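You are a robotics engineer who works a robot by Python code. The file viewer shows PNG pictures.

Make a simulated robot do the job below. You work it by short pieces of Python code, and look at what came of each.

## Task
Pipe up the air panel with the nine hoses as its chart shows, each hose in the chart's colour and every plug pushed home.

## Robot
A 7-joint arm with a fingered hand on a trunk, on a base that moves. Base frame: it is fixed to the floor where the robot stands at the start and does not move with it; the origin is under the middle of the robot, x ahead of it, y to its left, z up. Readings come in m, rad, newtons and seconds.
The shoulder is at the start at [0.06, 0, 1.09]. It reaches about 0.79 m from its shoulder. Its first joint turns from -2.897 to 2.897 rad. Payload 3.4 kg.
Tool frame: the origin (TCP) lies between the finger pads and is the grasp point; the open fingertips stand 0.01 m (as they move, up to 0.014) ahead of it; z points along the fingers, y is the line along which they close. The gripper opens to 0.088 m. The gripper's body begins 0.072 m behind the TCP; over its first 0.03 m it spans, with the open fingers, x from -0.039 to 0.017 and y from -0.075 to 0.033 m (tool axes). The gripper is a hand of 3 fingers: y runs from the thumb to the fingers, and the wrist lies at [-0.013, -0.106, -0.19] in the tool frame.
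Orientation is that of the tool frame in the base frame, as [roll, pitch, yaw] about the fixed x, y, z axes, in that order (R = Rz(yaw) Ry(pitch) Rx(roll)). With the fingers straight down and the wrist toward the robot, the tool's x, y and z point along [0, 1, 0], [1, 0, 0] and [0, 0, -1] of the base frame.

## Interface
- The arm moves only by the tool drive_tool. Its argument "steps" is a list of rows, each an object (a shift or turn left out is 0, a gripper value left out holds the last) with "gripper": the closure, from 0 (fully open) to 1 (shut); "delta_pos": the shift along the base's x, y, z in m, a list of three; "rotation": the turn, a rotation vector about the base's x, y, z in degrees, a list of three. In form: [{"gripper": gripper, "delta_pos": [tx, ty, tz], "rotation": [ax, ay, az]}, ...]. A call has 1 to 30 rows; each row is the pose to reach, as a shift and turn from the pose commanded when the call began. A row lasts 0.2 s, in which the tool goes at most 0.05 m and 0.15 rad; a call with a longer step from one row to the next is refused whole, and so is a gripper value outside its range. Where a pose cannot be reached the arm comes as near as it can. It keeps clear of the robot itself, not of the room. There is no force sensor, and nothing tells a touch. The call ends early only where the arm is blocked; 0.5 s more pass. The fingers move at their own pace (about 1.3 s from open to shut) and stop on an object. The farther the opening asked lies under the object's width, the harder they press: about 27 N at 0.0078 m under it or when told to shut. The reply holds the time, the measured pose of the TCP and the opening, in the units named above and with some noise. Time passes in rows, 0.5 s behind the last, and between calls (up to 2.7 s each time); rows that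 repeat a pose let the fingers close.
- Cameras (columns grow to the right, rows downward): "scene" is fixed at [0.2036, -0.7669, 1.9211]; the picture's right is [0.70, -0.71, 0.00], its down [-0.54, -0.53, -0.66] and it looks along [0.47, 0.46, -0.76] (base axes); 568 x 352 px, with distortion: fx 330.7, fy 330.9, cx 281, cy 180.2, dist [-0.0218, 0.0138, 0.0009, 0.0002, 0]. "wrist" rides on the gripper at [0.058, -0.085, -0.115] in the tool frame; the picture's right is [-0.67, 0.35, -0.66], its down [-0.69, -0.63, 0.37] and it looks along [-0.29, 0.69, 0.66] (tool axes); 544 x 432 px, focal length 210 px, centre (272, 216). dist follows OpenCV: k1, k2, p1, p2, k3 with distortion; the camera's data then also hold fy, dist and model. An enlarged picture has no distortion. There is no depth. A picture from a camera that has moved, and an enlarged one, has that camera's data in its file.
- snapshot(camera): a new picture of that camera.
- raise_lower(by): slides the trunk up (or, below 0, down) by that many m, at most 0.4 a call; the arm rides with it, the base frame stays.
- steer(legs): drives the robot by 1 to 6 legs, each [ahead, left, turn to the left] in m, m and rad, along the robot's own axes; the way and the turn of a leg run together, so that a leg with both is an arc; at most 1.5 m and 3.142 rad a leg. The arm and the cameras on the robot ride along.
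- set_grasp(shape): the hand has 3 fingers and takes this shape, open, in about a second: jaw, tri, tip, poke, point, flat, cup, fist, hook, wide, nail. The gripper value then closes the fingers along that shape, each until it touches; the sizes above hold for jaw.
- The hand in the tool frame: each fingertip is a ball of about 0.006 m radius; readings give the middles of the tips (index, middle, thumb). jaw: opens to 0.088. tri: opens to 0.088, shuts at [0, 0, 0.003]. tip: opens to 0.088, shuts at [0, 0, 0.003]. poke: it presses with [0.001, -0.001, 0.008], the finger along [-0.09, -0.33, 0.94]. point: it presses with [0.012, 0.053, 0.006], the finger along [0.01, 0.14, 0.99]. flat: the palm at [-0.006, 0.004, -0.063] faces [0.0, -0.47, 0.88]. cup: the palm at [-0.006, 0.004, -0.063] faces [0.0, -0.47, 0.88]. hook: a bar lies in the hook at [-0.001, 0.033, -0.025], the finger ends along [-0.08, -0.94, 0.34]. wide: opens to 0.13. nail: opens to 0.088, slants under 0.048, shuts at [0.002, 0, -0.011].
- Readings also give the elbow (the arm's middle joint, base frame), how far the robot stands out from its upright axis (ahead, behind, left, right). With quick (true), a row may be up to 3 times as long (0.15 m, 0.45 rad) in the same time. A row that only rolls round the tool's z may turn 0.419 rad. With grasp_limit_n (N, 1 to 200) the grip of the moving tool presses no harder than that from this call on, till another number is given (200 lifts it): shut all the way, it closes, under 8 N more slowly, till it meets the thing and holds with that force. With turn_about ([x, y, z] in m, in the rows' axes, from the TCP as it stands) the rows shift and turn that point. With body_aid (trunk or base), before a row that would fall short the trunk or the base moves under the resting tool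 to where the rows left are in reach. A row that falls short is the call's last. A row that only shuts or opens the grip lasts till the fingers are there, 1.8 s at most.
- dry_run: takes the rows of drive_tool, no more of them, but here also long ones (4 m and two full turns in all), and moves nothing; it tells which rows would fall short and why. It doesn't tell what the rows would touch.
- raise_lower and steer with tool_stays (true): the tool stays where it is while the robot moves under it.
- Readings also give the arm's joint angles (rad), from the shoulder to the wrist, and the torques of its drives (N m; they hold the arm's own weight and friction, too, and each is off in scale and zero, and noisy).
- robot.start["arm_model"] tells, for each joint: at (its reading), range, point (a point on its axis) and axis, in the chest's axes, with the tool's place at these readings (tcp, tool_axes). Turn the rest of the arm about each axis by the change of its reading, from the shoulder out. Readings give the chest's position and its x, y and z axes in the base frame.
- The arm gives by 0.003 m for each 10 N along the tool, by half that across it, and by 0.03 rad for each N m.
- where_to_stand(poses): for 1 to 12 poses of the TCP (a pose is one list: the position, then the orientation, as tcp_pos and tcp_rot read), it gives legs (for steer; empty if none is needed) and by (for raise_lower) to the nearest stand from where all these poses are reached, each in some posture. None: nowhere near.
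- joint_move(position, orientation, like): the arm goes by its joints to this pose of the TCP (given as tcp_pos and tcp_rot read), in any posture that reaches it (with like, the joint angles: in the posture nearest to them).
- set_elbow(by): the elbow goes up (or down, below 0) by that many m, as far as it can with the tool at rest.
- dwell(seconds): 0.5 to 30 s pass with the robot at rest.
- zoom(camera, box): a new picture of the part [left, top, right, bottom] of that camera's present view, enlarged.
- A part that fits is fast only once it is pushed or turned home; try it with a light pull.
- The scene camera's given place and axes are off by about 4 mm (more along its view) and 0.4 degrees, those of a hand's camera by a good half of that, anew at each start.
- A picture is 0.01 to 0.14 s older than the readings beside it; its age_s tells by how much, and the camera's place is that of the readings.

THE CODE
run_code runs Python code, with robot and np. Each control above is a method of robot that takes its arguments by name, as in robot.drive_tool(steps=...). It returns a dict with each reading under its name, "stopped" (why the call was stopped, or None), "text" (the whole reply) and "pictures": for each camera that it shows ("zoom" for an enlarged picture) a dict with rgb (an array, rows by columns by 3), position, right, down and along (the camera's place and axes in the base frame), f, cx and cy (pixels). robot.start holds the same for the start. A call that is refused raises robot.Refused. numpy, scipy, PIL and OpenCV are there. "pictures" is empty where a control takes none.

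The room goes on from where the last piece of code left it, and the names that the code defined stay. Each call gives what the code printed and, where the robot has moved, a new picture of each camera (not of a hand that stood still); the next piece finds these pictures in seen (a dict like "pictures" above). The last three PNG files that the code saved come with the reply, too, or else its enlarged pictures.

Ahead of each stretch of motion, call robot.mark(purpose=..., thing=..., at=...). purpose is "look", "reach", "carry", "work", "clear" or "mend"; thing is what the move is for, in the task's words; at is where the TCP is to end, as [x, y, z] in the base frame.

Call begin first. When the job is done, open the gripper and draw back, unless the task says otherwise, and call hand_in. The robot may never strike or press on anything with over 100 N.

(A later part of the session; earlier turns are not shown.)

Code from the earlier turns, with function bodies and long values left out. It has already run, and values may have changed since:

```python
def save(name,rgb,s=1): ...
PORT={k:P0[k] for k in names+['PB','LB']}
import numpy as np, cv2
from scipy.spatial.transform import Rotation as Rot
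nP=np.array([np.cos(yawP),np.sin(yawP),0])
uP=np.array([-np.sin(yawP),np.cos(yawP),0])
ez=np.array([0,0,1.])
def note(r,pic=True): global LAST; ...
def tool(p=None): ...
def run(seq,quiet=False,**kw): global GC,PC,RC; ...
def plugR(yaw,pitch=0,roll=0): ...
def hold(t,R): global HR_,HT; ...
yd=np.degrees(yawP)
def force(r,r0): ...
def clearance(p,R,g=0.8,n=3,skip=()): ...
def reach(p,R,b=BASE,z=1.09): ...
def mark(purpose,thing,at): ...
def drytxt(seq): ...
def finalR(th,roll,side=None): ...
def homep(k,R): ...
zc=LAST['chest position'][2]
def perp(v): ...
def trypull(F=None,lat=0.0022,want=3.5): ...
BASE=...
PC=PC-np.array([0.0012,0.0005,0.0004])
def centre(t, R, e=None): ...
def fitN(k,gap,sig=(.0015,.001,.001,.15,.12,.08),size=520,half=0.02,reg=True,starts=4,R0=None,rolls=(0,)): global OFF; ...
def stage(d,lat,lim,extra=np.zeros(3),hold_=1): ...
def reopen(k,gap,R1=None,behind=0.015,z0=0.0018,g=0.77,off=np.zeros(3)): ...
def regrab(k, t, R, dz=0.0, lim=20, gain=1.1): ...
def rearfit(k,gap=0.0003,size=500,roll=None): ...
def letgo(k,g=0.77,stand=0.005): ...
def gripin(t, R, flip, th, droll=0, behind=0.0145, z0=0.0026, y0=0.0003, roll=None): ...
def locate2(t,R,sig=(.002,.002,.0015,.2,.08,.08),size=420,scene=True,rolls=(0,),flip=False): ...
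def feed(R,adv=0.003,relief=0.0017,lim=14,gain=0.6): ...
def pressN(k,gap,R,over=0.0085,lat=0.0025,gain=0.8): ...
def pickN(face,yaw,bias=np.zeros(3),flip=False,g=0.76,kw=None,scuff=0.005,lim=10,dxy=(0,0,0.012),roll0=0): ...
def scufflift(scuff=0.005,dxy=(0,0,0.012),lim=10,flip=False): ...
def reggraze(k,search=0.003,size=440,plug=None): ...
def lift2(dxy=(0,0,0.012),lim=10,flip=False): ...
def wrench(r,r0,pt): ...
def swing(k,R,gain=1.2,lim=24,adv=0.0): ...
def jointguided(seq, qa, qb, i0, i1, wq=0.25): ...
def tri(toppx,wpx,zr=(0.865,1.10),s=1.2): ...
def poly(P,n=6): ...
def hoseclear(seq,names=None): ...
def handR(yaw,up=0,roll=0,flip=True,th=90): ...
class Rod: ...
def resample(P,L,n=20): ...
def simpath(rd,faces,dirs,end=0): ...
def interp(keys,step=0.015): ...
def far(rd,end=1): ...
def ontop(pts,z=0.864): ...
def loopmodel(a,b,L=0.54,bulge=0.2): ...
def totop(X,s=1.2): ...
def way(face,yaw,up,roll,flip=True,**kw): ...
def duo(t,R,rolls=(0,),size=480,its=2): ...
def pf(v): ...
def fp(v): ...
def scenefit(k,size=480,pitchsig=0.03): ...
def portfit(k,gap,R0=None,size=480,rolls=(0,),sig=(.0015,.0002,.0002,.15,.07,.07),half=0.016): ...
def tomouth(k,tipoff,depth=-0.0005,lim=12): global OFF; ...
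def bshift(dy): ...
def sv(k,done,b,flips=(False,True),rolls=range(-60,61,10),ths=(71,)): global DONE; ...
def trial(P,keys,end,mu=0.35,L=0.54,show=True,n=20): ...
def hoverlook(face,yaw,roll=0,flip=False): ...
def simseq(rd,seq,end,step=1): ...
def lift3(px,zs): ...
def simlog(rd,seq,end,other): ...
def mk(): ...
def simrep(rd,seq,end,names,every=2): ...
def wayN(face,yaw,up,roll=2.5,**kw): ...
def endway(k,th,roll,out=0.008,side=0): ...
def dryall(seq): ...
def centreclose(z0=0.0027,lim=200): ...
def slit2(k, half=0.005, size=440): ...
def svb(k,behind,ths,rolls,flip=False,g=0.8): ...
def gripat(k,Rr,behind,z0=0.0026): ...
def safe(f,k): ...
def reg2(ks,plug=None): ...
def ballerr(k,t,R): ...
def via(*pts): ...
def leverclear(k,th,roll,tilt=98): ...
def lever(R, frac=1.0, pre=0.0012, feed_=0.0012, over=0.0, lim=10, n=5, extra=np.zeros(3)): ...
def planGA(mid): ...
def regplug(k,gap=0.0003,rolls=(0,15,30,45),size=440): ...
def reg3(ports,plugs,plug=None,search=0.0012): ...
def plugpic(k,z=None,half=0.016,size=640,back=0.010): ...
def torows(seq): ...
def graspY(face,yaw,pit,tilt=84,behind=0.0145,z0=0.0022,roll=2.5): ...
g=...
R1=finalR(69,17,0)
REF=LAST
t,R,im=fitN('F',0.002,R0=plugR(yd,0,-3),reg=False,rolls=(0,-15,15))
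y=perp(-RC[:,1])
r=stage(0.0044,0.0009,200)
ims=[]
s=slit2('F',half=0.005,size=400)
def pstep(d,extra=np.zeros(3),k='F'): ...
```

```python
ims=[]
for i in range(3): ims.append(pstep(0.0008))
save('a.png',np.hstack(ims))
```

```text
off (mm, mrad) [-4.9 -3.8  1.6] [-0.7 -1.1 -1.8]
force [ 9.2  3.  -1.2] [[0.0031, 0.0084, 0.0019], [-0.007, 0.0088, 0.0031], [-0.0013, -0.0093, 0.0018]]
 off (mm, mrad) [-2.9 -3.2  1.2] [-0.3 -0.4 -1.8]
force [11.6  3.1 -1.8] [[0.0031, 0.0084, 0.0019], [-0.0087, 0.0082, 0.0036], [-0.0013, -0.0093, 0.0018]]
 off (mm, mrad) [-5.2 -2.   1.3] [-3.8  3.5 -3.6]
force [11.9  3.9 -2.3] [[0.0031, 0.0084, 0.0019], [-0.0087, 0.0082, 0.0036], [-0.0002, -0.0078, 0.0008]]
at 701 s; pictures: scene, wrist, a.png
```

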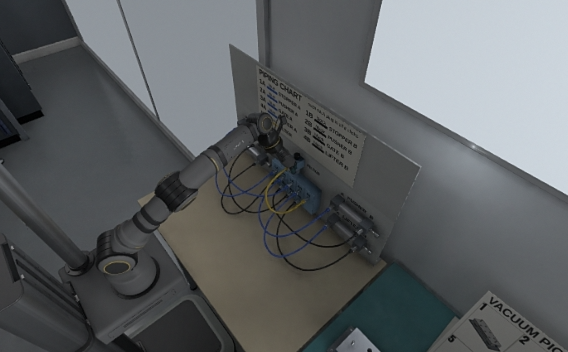

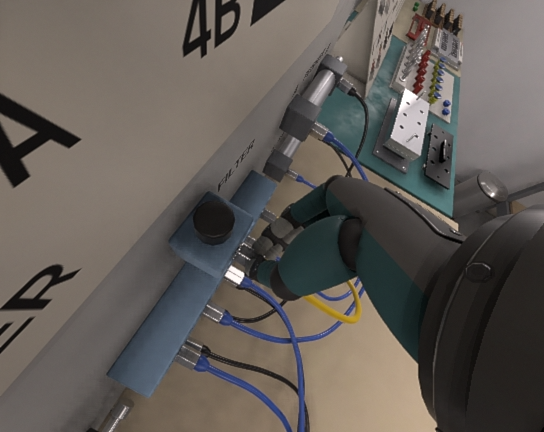

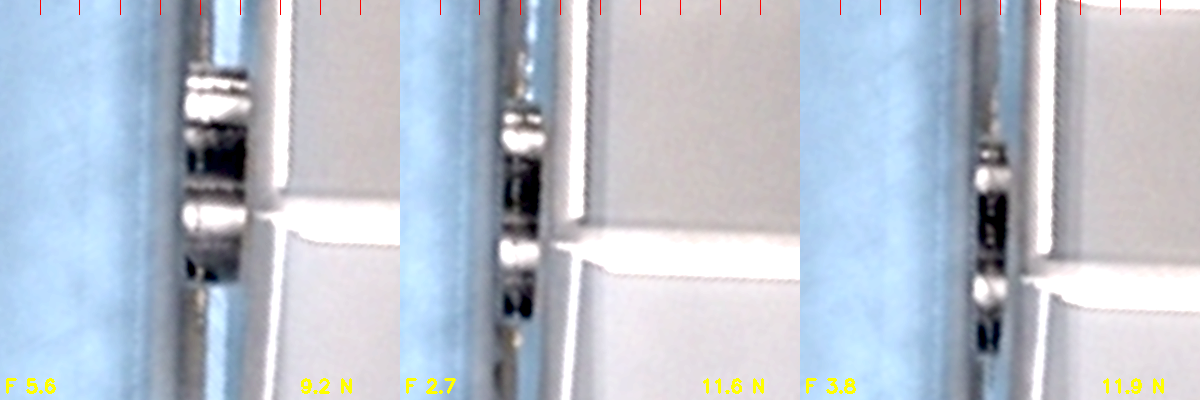

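```python
ims=[]
for i in range(3): ims.append(pstep(0.0006,-0.0003*uP+0.0001*ez))
save('a.png',np.hstack(ims))
```

```text
off (mm, mrad) [-5.7 -1.7  1.2] [-4.1  5.1 -3.8]
force [13.5  3.4 -2.6] [[0.0031, 0.0084, 0.0019], [-0.0087, 0.0082, 0.0036], [-0.0002, -0.0078, 0.0008]]
 off (mm, mrad) [-3.9 -3.8  2.5] [-2.9  2.5 -3.9]
force [16.   1.8 -4. ] [[0.0063, 0.0074, 0.0014], [-0.0103, 0.0075, 0.0031], [0.0, -0.0075, 0.0015]]
 off (mm, mrad) [-6.3 -2.1  3.4] [-2.8  4.9 -5.9]
force [16.8  1.6 -6.2] [[0.0063, 0.0079, 0.0023], [-0.0107, 0.0093, 0.0031], [0.0024, -0.0057, -0.0003]]
at 703 s; pictures: scene, wrist, a.png
```

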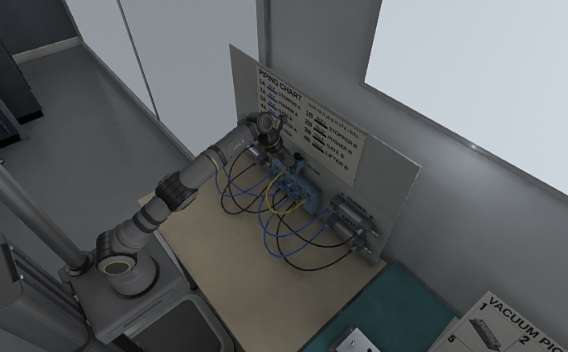

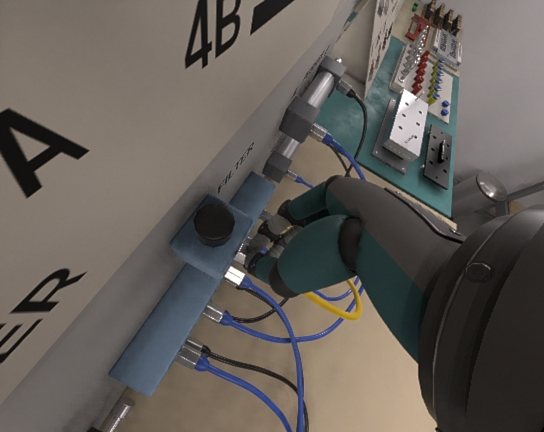

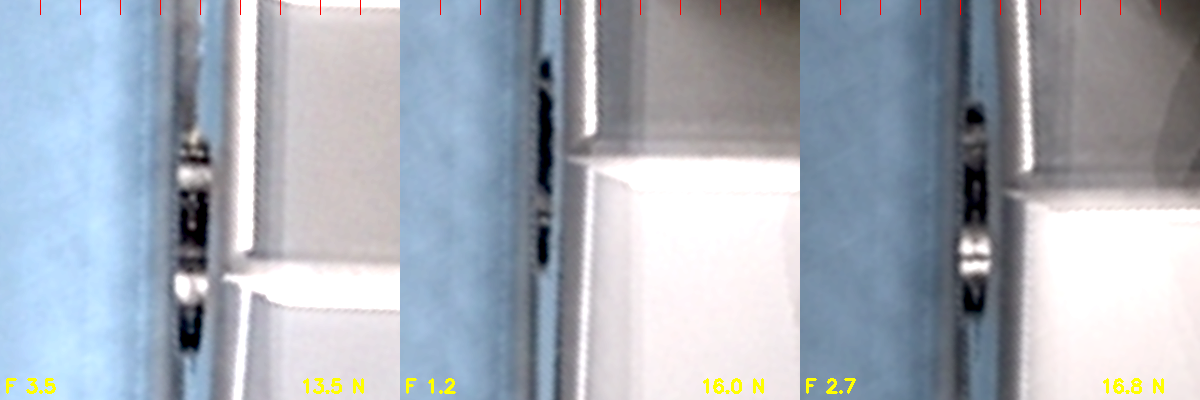

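```python
t,R,im=fitN('F',0.0006,R0=plugR(yd,0,10),reg=False,rolls=(0,-15,15,30));save('a.png',np.hstack([im,cv2.resize(plugpic('F'),(520,520))]))
print((fp(tool()[0]-PC)*1e3).round(1),clearance(tool()[0],RC,0.87,4))
```

```text
score 0.77 gap 0.4 roll 8 tip to F: in 9.6 left -1.1 up 0.2 | axis left 0.6 up 0.9 deg
in hand: face [11.4  1.3 11.5] pinch [-1.7  1.6  6.7] tilt 69.9 side -1.2
tips on plug [[-8.1, -8.1, 4.7], [-23.8, -7.3, -1.9], [-12.4, 4.6, 9.7]]
depth 7.3 flats off by -21
[-6.  -2.6  3.4] [('finger-filter', 4.6), ('thumb-filter', 10.1), ('finger-knob', 15.2), ('thumb-knob', 17.1)]
at 703 s; pictures: a.png
```

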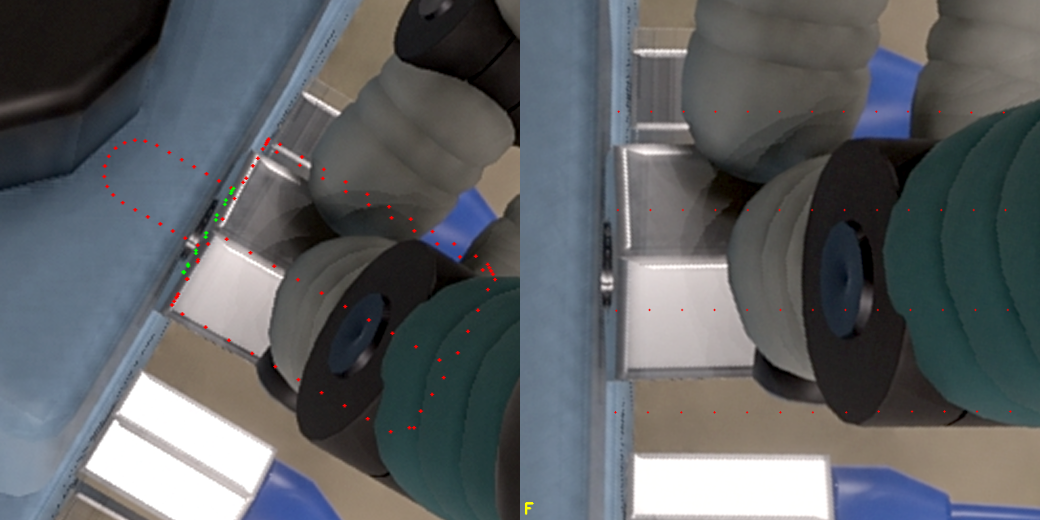

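```python
R1=finalR(71,26,0);print(reach(homep('F',R1)+0.008*nP,R1,BASE,zc))
mark('mend','yellow hose plug in the FILTER port',PORT['F']-0.0165*nP)
r=reopen('F',0.0005,R1=R1,behind=0.0160,z0=0.0003,g=0.77);REF=LAST
t,R,im=fitN('F',0.0005,R0=plugR(yd,0,8),reg=False,rolls=(0,-15,15));save('a.png',np.hstack([im,cv2.resize(slit2('F',half=0.007),(520,520))]));print(clearance(tool()[0],RC,0.8,4),fp(np.array(LAST['tcp_pos'])-PC)*1e3)
e,ims=reg3([],['2A','PA','3A']);print('true plug in hand',RC.T@(PORT['F']-0.0145*nP-tool()[0]-e)*1e3)
```

```text
0.55876322542769
shift [-1.6  3.5 -5.7]
 off (mm, mrad) [ 1.2 -1.4 -0.8] [-3.6 -0.3  1.9]
score 0.80 gap -0.1 roll 20 tip to F: in 10.1 left -0.7 up -2.1 | axis left -2.6 up -4.3 deg
in hand: face [13.9  1.   6.4] pinch [ 1.  -0.   1.2] tilt 68.2 side 4.3
tips on plug [[-7.5, -13.8, -6.4], [-23.1, -12.1, -13.7], [-13.8, 9.9, 5.9]]
depth 0.8 flats off by -25
[('finger-filter', 4.5), ('thumb-filter', 9.7), ('finger-knob', 15.5), ('thumb-knob', 16.8)] [-0.1657 -2.1956  1.0179]
2A score 0.70 shift [-2.4  0.7  0.1] dir [-0.03  0.1  -0.99] [-4.9 -0.  47.1]
PA score 0.75 shift [-2.3 -0.3  0.5] dir [-0.03 -0.76 -0.65] [-5.9 -0.8 18.1]
3A score 0.57 shift [-1.1  2.4 -0.1] dir [-0.04 -0.08 -1.  ] [-5.4  0.1  9. ]
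hand shift [-1.7  1.1  0.8]
true plug in hand [1.9629 1.5849 1.3671]
at 704 s; pictures: scene, wrist, a.png
```

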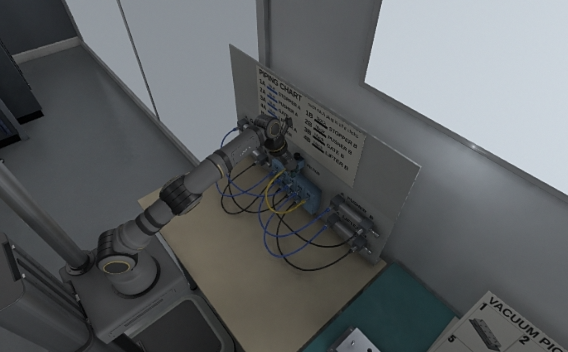

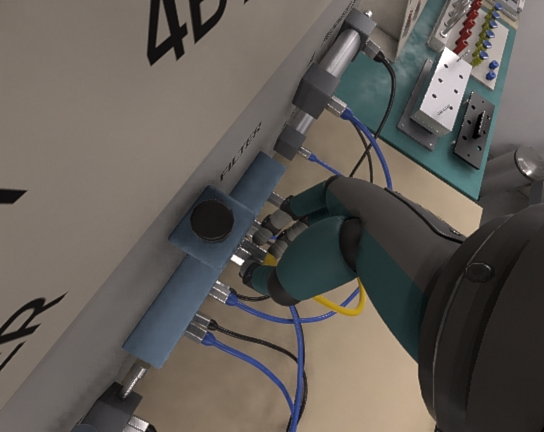

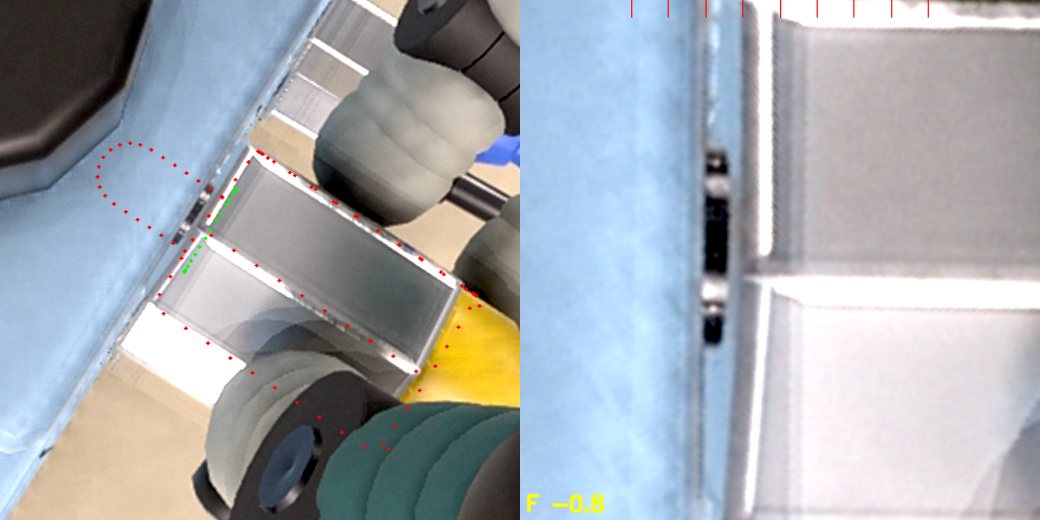

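```python
mark('work','yellow hose plug into the FILTER port',PC+0.009*nP)
d=RC@np.array([0,0.0013,0.0004]);d-=nP*(d@nP)
r=run([(PC+d,RC,0.8),(PC+d,RC,1.0)],grasp_limit_n=200,quiet=True);print(force(r,REF),r['fingertips']);y=perp(-RC[:,1])
r=stage(0.0058,0.0010,200);ims=[];s=slit2('F',half=0.005,size=400);cv2.putText(s,'%.1f N'%force(r,REF)[0],(300,392),0,0.6,(255,255,0),2);ims.append(s)
t,R,im=fitN('F',0.0005,R0=plugR(yd,0,10),reg=False,rolls=(0,-15,15));save('a.png',np.hstack([cv2.resize(im,(400,400))]+ims))
```

```text
off (mm, mrad) [-0.1 -1.7 -1.5] [-0.8  1.7 -0.7]
[ 0.5 -1.4  0.2] [[0.0047, 0.0116, 0.0021], [-0.0083, 0.009, 0.0026], [0.0003, -0.012, 0.0016]]
 off (mm, mrad) [-3.4 -2.3 -1.6] [-3.4  4.5  3.2]
force [ 9.6 -1.3  0.5] [[0.0013, 0.0098, 0.0019], [-0.0097, 0.0078, 0.003], [-0.001, -0.0113, 0.0025]]
score 0.62 gap -0.2 roll 7 tip to F: in 10.2 left -1.7 up -0.8 | axis left -2.7 up -0.4 deg
in hand: face [13.3 -0.2  4.5] pinch [ 0.  -0.9  0.2] tilt 72.1 side 2.7
tips on plug [[-11.7, -9.0, -5.7], [-22.0, -5.7, -9.0], [-14.7, 10.5, 2.3]]
depth 0.2 flats off by -11
at 707 s; pictures: scene, wrist, a.png
```

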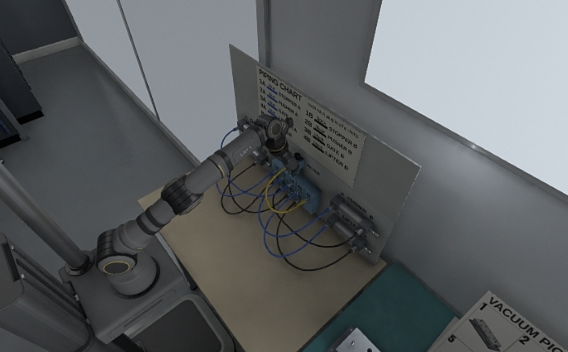

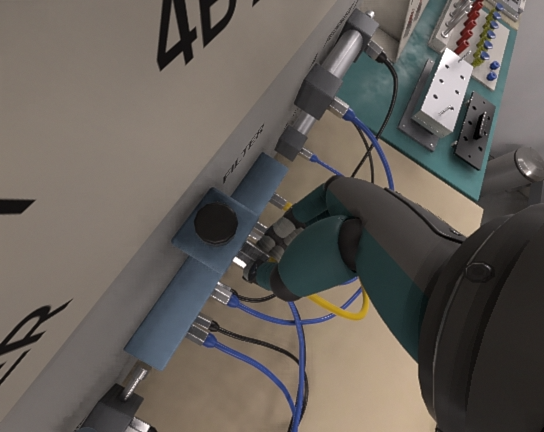

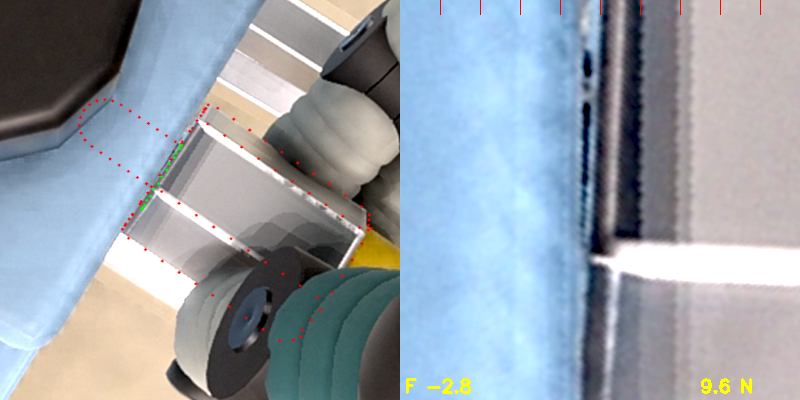

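```python
ims=[]
for i in range(4): ims.append(pstep(0.0012,0.00035*y))
save('a.png',np.hstack(ims))
t,R,im=fitN('F',0.0003,R0=plugR(yd,0,7),reg=False)
```

```text
off (mm, mrad) [-4.  -1.9  1.1] [-3.9  3.8  0.9]
force [12.3 -0.2  1.1] [[0.0013, 0.0098, 0.0019], [-0.0097, 0.0078, 0.003], [-0.0022, -0.0115, 0.0017]]
 off (mm, mrad) [-5.2 -3.  -0.3] [-2.   8.8  0.1]
force [16.4 -0.4  3.4] [[0.0051, 0.01, 0.0021], [-0.01, 0.0091, 0.0026], [-0.0022, -0.01, 0.0019]]
 off (mm, mrad) [-6.6 -1.9 -1. ] [-0.1  9.6 -2.9]
force [19.   0.3  2.9] [[0.0046, 0.0116, 0.002], [-0.01, 0.0091, 0.0026], [-0.0034, -0.0102, 0.0018]]
 off (mm, mrad) [-7.7 -2.  -1.1] [-0.1 10.4 -3.4]
force [19.8  0.8  2.8] [[0.0046, 0.0116, 0.002], [-0.01, 0.0091, 0.0026], [-0.0036, -0.0093, 0.0009]]
score 0.62 gap 0.2 roll 7 tip to F: in 9.8 left -0.2 up -0.5 | axis left 0.5 up 2.2 deg
in hand: face [12.1  0.5  5.1] pinch [-1.3  0.9  1.1] tilt 73.2 side -1.9
tips on plug [[-8.5, -10.1, -4.0], [-22.2, -5.4, -7.0], [-16.0, 9.5, 4.1]]
depth 1.5 flats off by -11
at 709 s; pictures: scene, wrist, a.png
```

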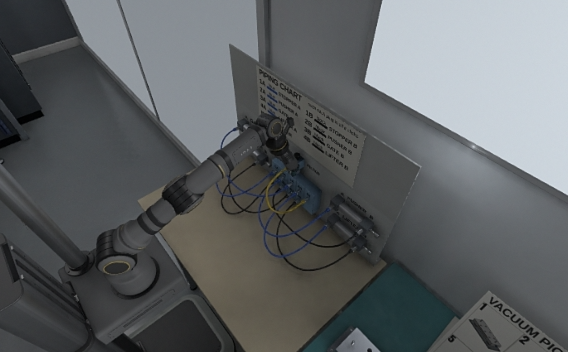

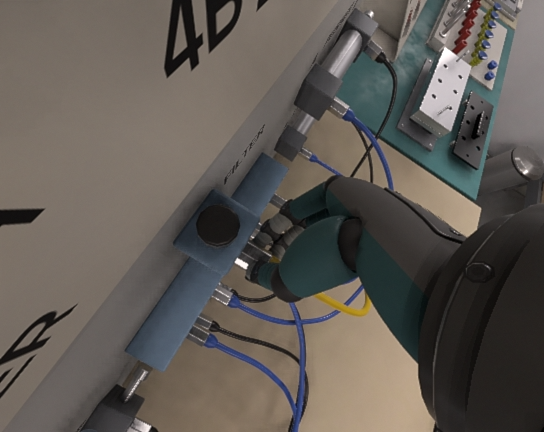

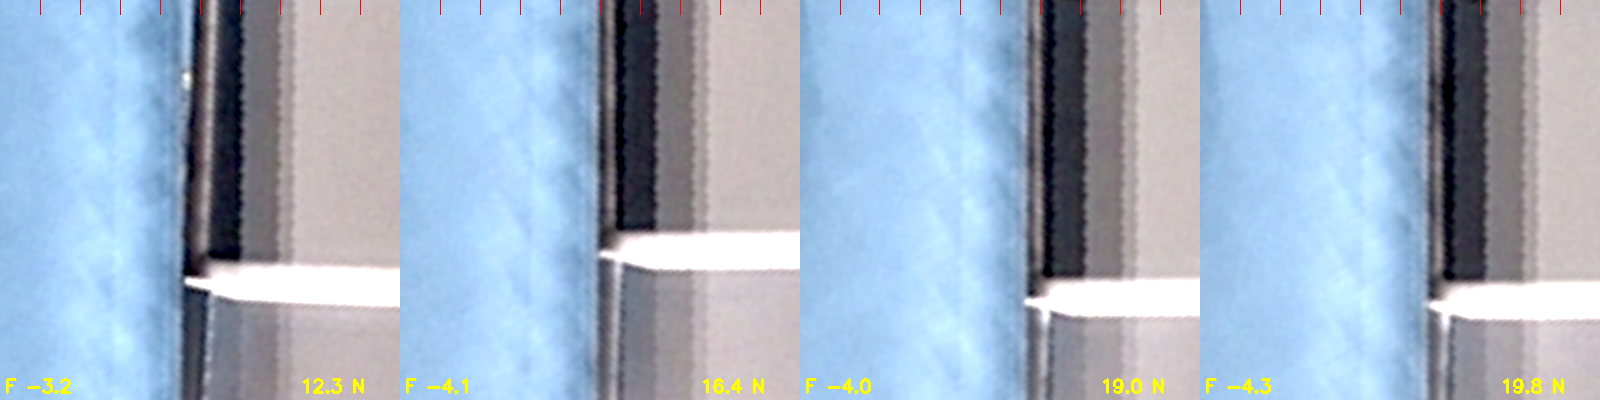

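```python
r=trypull(lat=0.0022,want=3.0);ims=[]
s=slit2('F',half=0.005,size=400);cv2.putText(s,'%.1f N'%force(r,REF)[0],(300,392),0,0.6,(255,255,0),2);ims.append(s)
ims.append(pstep(-0.0012,-0.0002*y))
save('a.png',np.hstack(ims))
```

```text
off (mm, mrad) [ 1.1 -1.5 -0.6] [-3.3  0.4  0.9]
pull [-1.6 -1.8 -0.1]
 off (mm, mrad) [ 0.6 -2.4  0.1] [-3.3  2.3 -3.4]
force [-0.8  1.6  3.5] [[0.0102, 0.0099, 0.0023], [-0.01, 0.0091, 0.0026], [-0.0006, -0.0098, 0.0023]]
at 712 s; pictures: scene, wrist, a.png
```

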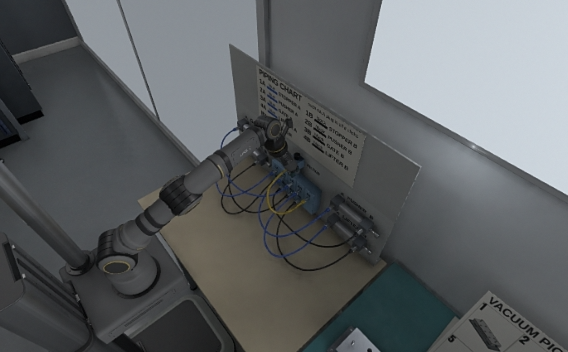

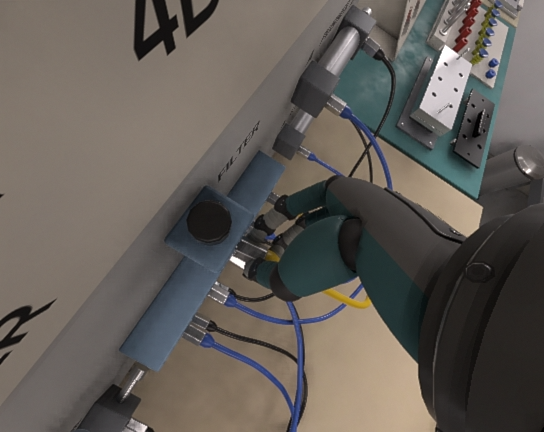

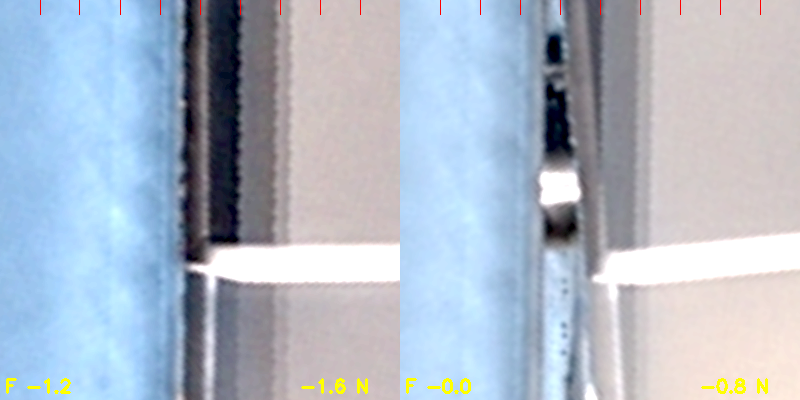

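```python
mark('mend','yellow hose plug in the FILTER port',PC+0.001*nP)
r=run([(PC+0.001*nP,RC,0.77)],quiet=True);print(force(r,REF),r['fingertips']);REF=LAST
t,R,im=fitN('F',0.0005,R0=plugR(yd,0,10),reg=False,rolls=(0,-15,15));save('a.png',np.hstack([im,cv2.resize(slit2('F',half=0.005),(520,520))]))
e,ims=reg3([],['2A','PA']);print('true plug in hand',RC.T@(PORT['F']-0.0145*nP-tool()[0]-e)*1e3)
```

```text
off (mm, mrad) [-0.9 -1.7 -0.2] [-2.8  1.7  1.9]
[ 0.4 -0.5  0. ] [[0.0071, 0.0157, 0.0032], [-0.0093, 0.0168, 0.0045], [0.0001, -0.0171, 0.0028]]
score 0.62 gap 1.0 roll 4 tip to F: in 9.0 left -1.0 up -0.4 | axis left 0.9 up 0.2 deg
in hand: face [14.8  0.1  5.8] pinch [1.6 0.3 1.2] tilt 70.9 side -0.8
tips on plug [[-8.4, -13.9, -6.8], [-23.5, -11.8, -13.1], [-14.6, 16.5, 5.8]]
depth 0.7 flats off by -8
2A score 0.68 shift [0.  1.1 0.1] dir [-0.04  0.1  -0.99] [-4.9 -0.2 47.2]
PA score 0.75 shift [ 0.   0.3 -0.4] dir [-0.03 -0.76 -0.65] [-5.8 -0.7 18. ]
hand shift [0.  0.8 0. ]
true plug in hand [ 2.1022 -0.4787  1.2211]
at 714 s; pictures: scene, wrist, a.png
```

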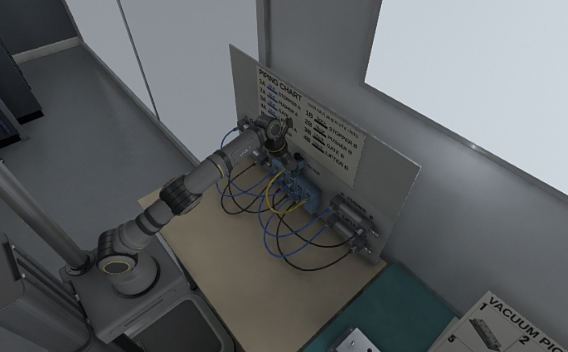

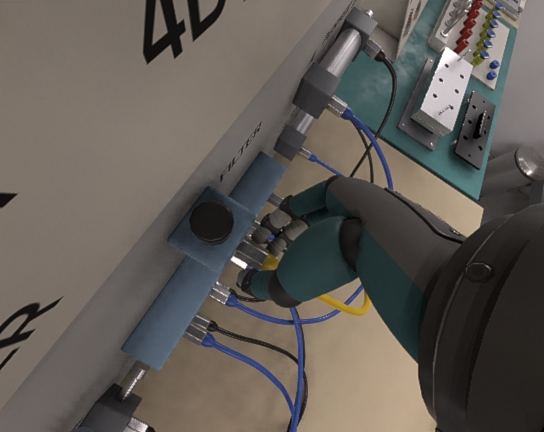

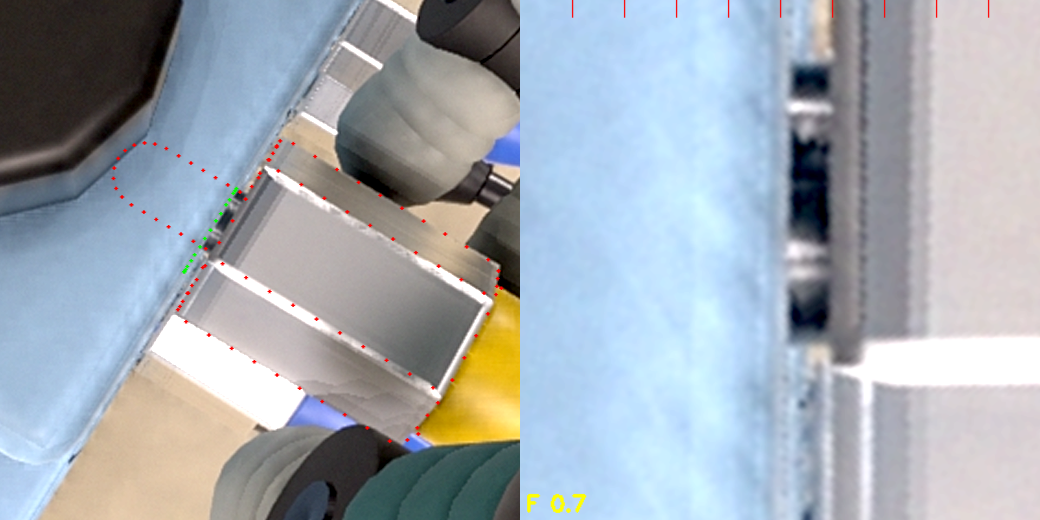

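```python
mark('work','yellow hose plug in the FILTER port',PC)
d=RC@np.array([0,-0.0005,0.0])+0.001*nP
r=run([(PC+d,RC,0.8),(PC+d,RC,1.0)],grasp_limit_n=14,quiet=True);print(force(r,REF),r['fingertips']);ims=[]
s=slit2('F',half=0.005,size=400);cv2.putText(s,'%.1f N'%force(r,REF)[0],(300,392),0,0.6,(255,255,0),2);ims.append(s)
ims.append(pstep(-0.0018,-0.0003*y));ims.append(pstep(-0.001,-0.0002*y))
save('a.png',np.hstack(ims))
```

```text
off (mm, mrad) [-0.1 -1.9 -1.4] [-2.9  1.5  2.7]
[ 0.6 -0.1  0.8] [[0.0055, 0.0106, 0.0044], [-0.0086, 0.0091, 0.004], [-0.0002, -0.0113, 0.0023]]
 off (mm, mrad) [ 0.9 -0.3 -0.9] [-2.4  0.1  1.9]
force [-2.4  0.   0.3] [[0.0055, 0.0106, 0.0044], [-0.0099, 0.0095, 0.003], [-0.0002, -0.0113, 0.0023]]
 off (mm, mrad) [ 1.9 -1.7 -1.1] [-2.   0.7  1.8]
force [-4.8 -0.1 -0.7] [[0.0044, 0.0107, 0.0035], [-0.0099, 0.0095, 0.003], [0.0006, -0.0114, 0.0018]]
at 716 s; pictures: scene, wrist, a.png
```

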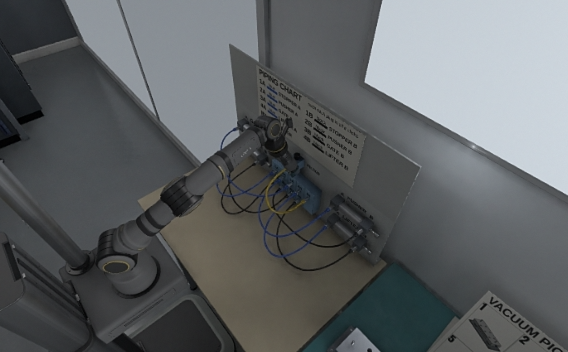

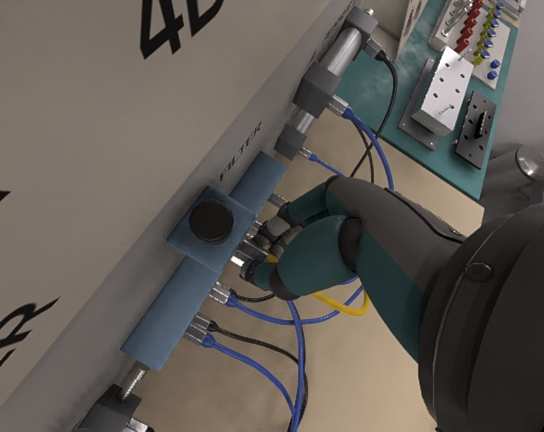

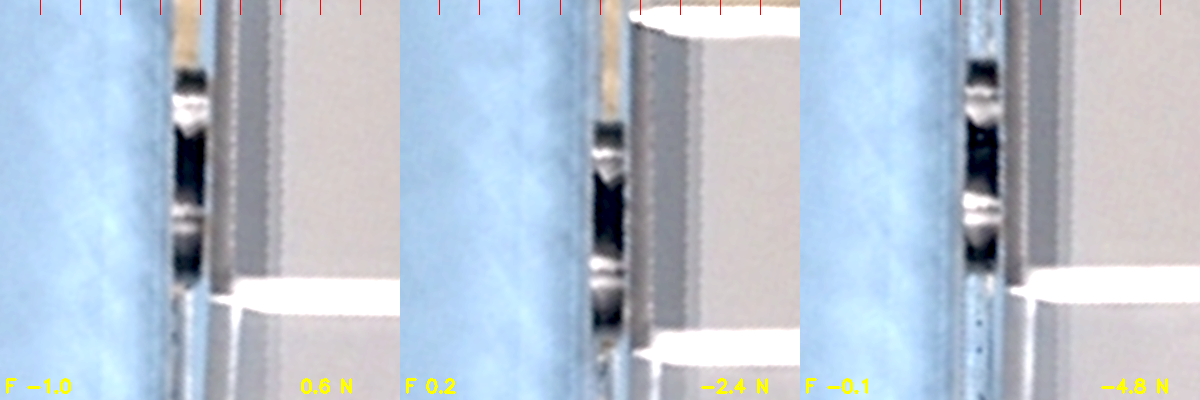

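```python
p0=PC.copy();mark('work','yellow hose plug into the FILTER port',PC+0.012*nP)
seq=[(p0+0.0028*nP+0.0005*y,RC,1.0)]+[(p0+(0.0028+0.009*f)*nP+(0.0005+0.0019*f)*y,RC,1.0) for f in (0.25,0.5,0.75,1,1)]
r=run(seq,grasp_limit_n=200,quiet=True);print(force(r,REF),r['fingertips'])
t,R,im=fitN('F',0.0003,R0=plugR(yd,0,5),reg=False);save('a.png',np.hstack([im,cv2.resize(slit2('F',half=0.005),(520,520))]))
```

```text
off (mm, mrad) [-7.6 -3.  -1.4] [-2.2 11.3 -2.4]
[19.1  2.8  5. ] [[0.0044, 0.0095, 0.0047], [-0.0088, 0.0103, 0.0032], [-0.0028, -0.0086, 0.0019]]
score 0.63 gap 0.7 roll 3 tip to F: in 9.3 left 0.3 up -0.4 | axis left 5.2 up 0.8 deg
in hand: face [12.  -0.4  4.7] pinch [-1.1  0.9 -0. ] tilt 69.9 side -5.4
tips on plug [[-8.1, -7.1, -6.3], [-21.0, -5.4, -8.9], [-14.0, 9.7, 2.0]]
depth 0.4 flats off by -7
at 718 s; pictures: scene, wrist, a.png
```

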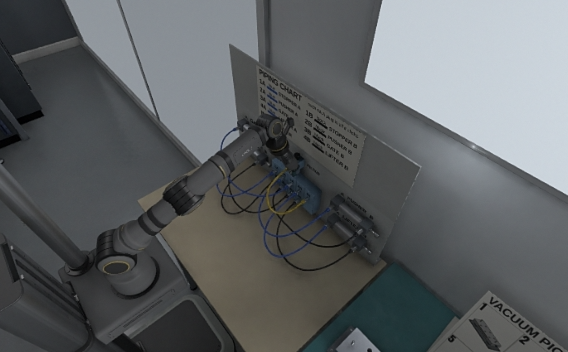

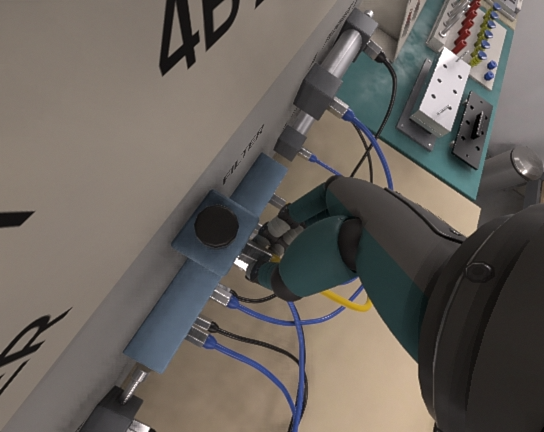

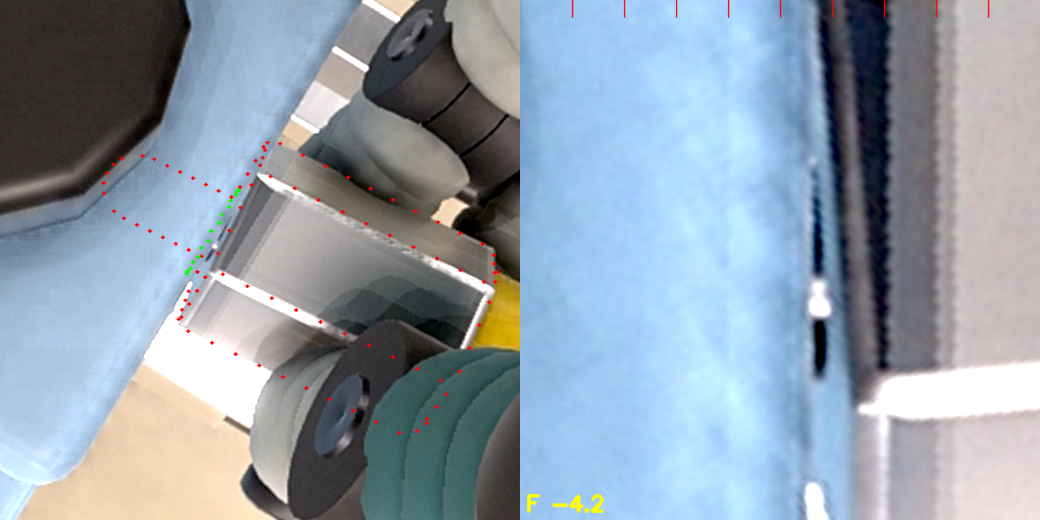

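```python
p0=PC.copy();R0=RC.copy()
seq=[(p0+f*(0.0004*uP-0.0009*ez+0.0004*nP),Rot.from_rotvec(-np.radians(5)*f*ez).as_matrix()@R0,1.0) for f in (0.5,1,1)]
print(drytxt(seq));r=run(seq,quiet=True);print(force(r,REF),r['fingertips'])
t,R,im=fitN('F',0.0003,R0=plugR(yd,0,4),reg=False);save('a.png',np.hstack([im,cv2.resize(slit2('F',half=0.005),(520,520))]))
```

```text
every row is in reach
 off (mm, mrad) [-6.6 -2.8 -1. ] [-0.7  8.8 -2.6]
[20.1  2.4  4.1] [[0.0044, 0.0095, 0.0047], [-0.0088, 0.0103, 0.0032], [-0.0043, -0.0092, 0.0007]]
score 0.60 gap -0.1 roll 3 tip to F: in 10.0 left 0.3 up 0.6 | axis left 4.5 up 0.9 deg
in hand: face [11.6 -1.5  3.6] pinch [-1.2  0.8 -1.6] tilt 68.0 side -9.2
tips on plug [[-8.0, -7.2, -7.7], [-20.7, -4.5, -10.3], [-14.4, 10.6, 1.5]]
depth -1.1 flats off by -7
at 719 s; pictures: scene, wrist, a.png
```

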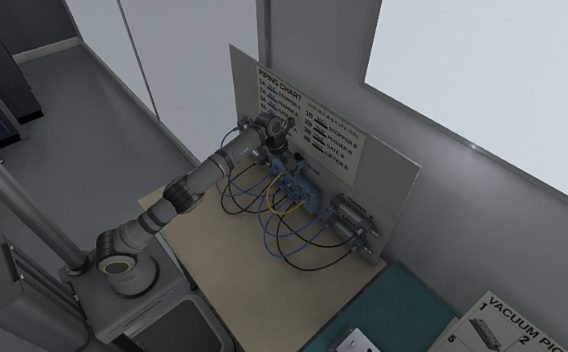

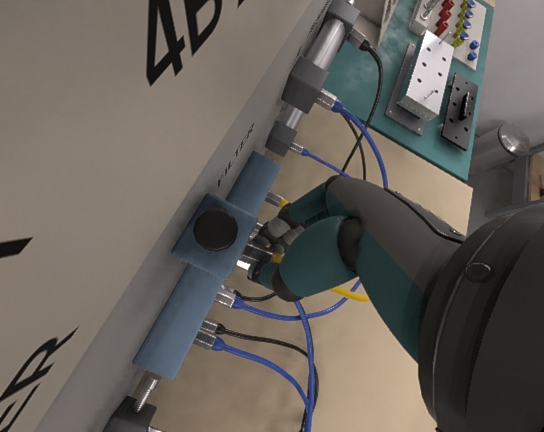

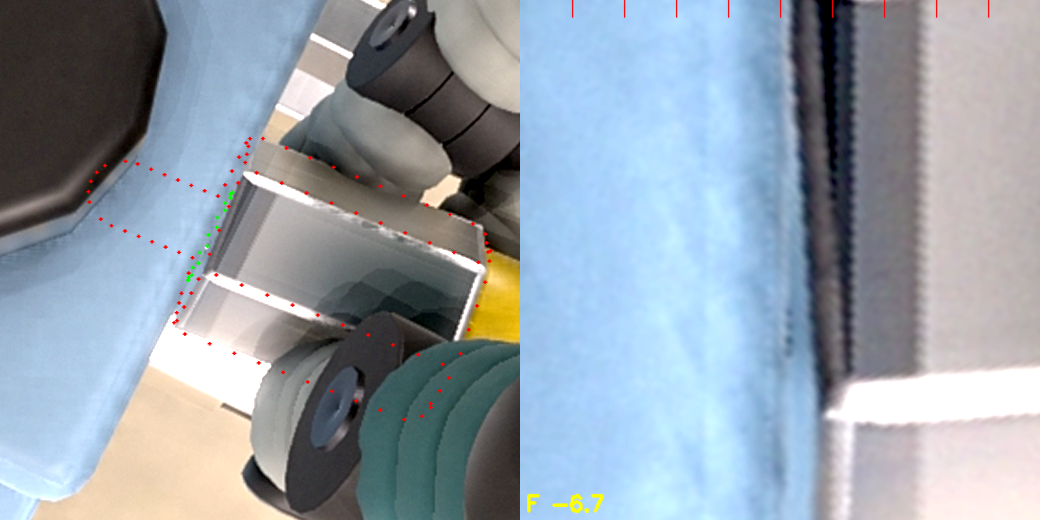

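```python
R1=finalR(73,14,0);print(reach(homep('F',R1)+0.008*nP,R1,BASE,zc),clearance(homep('F',R1),R1,0.87,4))
mark('mend','yellow hose plug in the FILTER port',PORT['F']-0.015*nP)
r=reopen('F',0.0005,R1=R1,behind=0.0145,z0=0.0016,g=0.77);REF=LAST
t,R,im=fitN('F',0.0005,R0=plugR(yd,0,3),reg=False,rolls=(0,-15,15));save('a.png',np.hstack([im,cv2.resize(slit2('F',half=0.005),(520,520))]));print(clearance(tool()[0],RC,0.8,4),fp(np.array(LAST['tcp_pos'])-PC)*1e3)
e,ims=reg3([],['2A','1A','PA']);print('true plug in hand',RC.T@(PORT['F']-0.0145*nP-tool()[0]-e)*1e3)
```

```text
0.5595108399861568 [('finger-filter', 1.1), ('thumb-filter', 6.6), ('cam-plate', 9.8), ('finger-knob', 11.1)]
shift [-3.8  1.8  2.4]
 off (mm, mrad) [ 0.7 -1.5 -0.2] [ 2.1 -5.  -1.6]
score 0.64 gap -0.2 roll 1 tip to F: in 10.1 left -1.1 up -1.8 | axis left 0.5 up -1.7 deg
in hand: face [13.   1.8  7.6] pinch [-0.3  1.8  3.1] tilt 71.0 side -0.1
tips on plug [[-8.5, -15.6, -2.8], [-22.3, -14.0, -6.0], [-15.0, 17.8, 5.9]]
depth 3.2 flats off by -17
[('finger-filter', 3.7), ('thumb-filter', 8.7), ('cam-plate', 12.0), ('finger-knob', 15.0)] [ 1.1244 -0.9687  0.4865]
2A score 0.67 shift [-1.   0.7  0. ] dir [-0.06 -0.02 -1.  ] [-5.1  0.1 47.6]
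1A score 0.71 shift [-1.1  0.7  0.2] dir [-0.06  0.16 -0.99] [-4.9  0.3 23.5]
PA score 0.72 shift [-1.   0.1 -0. ] dir [-0.05 -0.81 -0.59] [-6.  -0.6 16.5]
hand shift [-0.9  0.6  0.3]
true plug in hand [0.1851 0.8699 2.499 ]
at 720 s; pictures: scene, wrist, a.png
```

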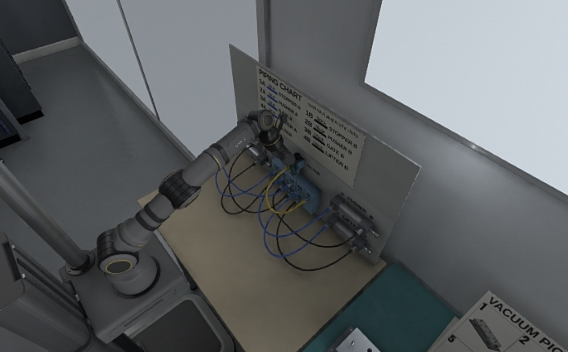

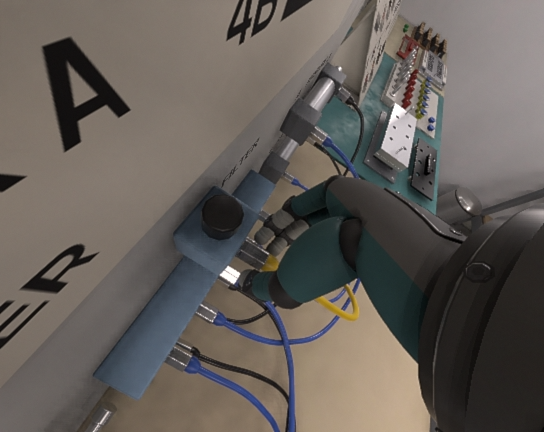

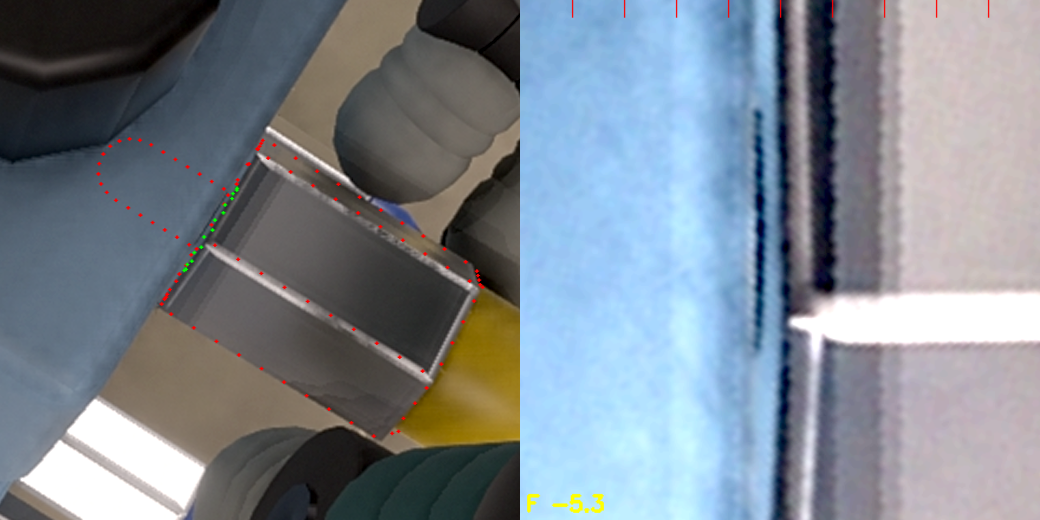

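```python
mark('work','yellow hose plug into the FILTER port',PC+0.008*nP)
d=RC@np.array([0,0.0008,0.0003]);d-=nP*(d@nP);d-=0.0004*nP
r=run([(PC+d,RC,0.8),(PC+d,RC,1.0)],grasp_limit_n=200,quiet=True);print(force(r,REF),r['fingertips']);y=perp(-RC[:,1])
r=stage(0.0082,0.0018,200)
t,R,im=fitN('F',0.0003,R0=plugR(yd,0,-3),reg=False);save('a.png',np.hstack([im,cv2.resize(slit2('F',half=0.005),(520,520))]));print(clearance(tool()[0],RC,0.87,4))
```

```text
off (mm, mrad) [ 0.8 -1.7 -0.8] [-0.9 -2.8  0.4]
[-1.  -1.6 -1. ] [[0.0041, 0.0109, 0.0029], [-0.0101, 0.0094, 0.0023], [0.0006, -0.0102, 0.0023]]
 off (mm, mrad) [-5.2 -2.5 -0.5] [-3.6  6.2 -4.3]
force [13.3  0.5  1.2] [[0.0041, 0.0109, 0.0029], [-0.0107, 0.0099, 0.002], [-0.0016, -0.0104, 0.0004]]
score 0.58 gap 0.1 roll -5 tip to F: in 9.9 left -0.5 up 0.6 | axis left 0.7 up -0.2 deg
in hand: face [11.5  0.1  4.8] pinch [-1.9  0.3  0.7] tilt 73.0 side -1.0
tips on plug [[-7.8, -10.3, -2.9], [-22.2, -8.3, -6.0], [-13.7, 10.3, 2.9]]
depth 1.3 flats off by -12
[('finger-filter', 1.3), ('thumb-filter', 6.7), ('cam-plate', 9.9), ('finger-knob', 11.9)]
at 723 s; pictures: scene, wrist, a.png
```

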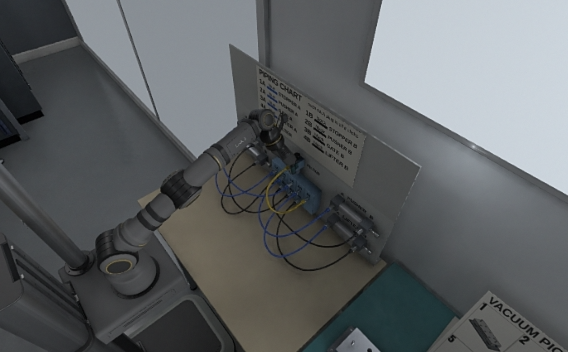

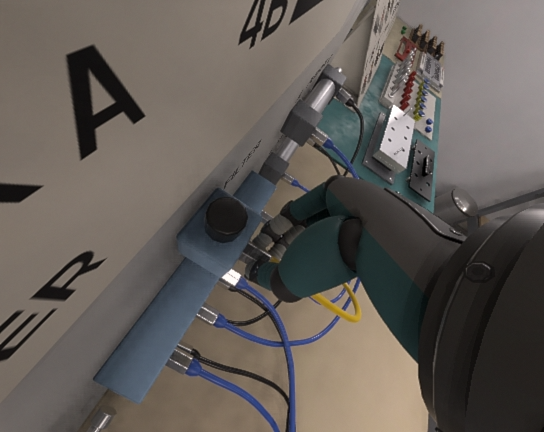

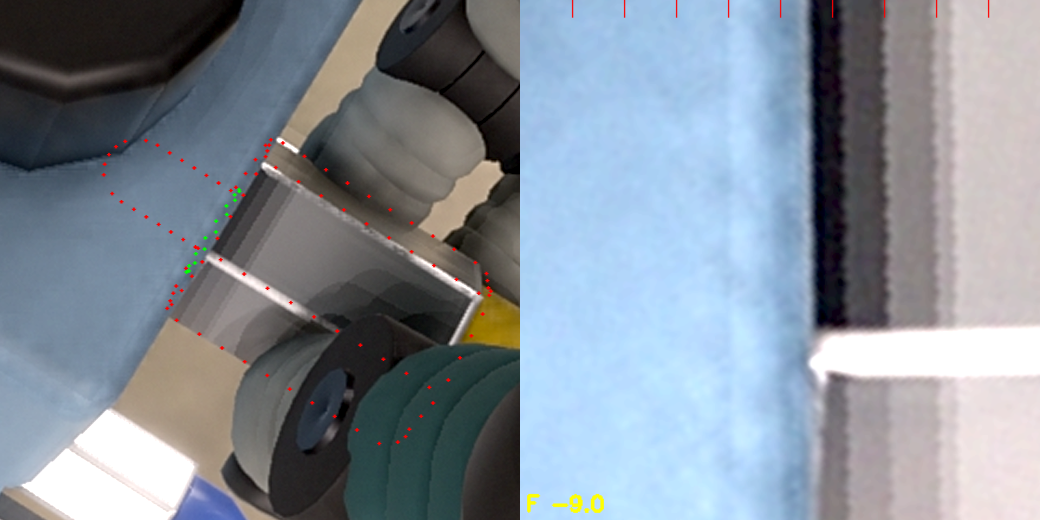

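```python
r=stage(0.0014,0.0003,200,hold_=0)
r=trypull(lat=0.0016,want=2.0);print(r['fingertips'])
r=letgo('F',g=0.77,stand=0.003);OFF=np.zeros(3)
save('a.png',np.hstack([slit2(k) for k in ['F','IN','PA']]));save('b.png',np.hstack([slit2(k) for k in ['1A','2A','LA']]))
```

```text
off (mm, mrad) [-6.1 -1.7 -1.4] [-1.5  7.3 -3. ]
force [16.5  0.6  1.6] [[0.0035, 0.0113, 0.0032], [-0.0095, 0.0097, 0.0024], [-0.0016, -0.0104, 0.0004]]
 off (mm, mrad) [ 0.1 -1.7 -0.4] [-2.9  1.4  0.3]
pull [ 0.8 -1.1 -0.5]
[[0.0045, 0.0122, 0.0031], [-0.0092, 0.0098, 0.0015], [-0.0007, -0.0098, 0.0021]]
 off (mm, mrad) [-0.4 -1.2 -1.5] [-3.5  1.   0.1]
at 725 s; pictures: scene, wrist, a.png, b.png
```

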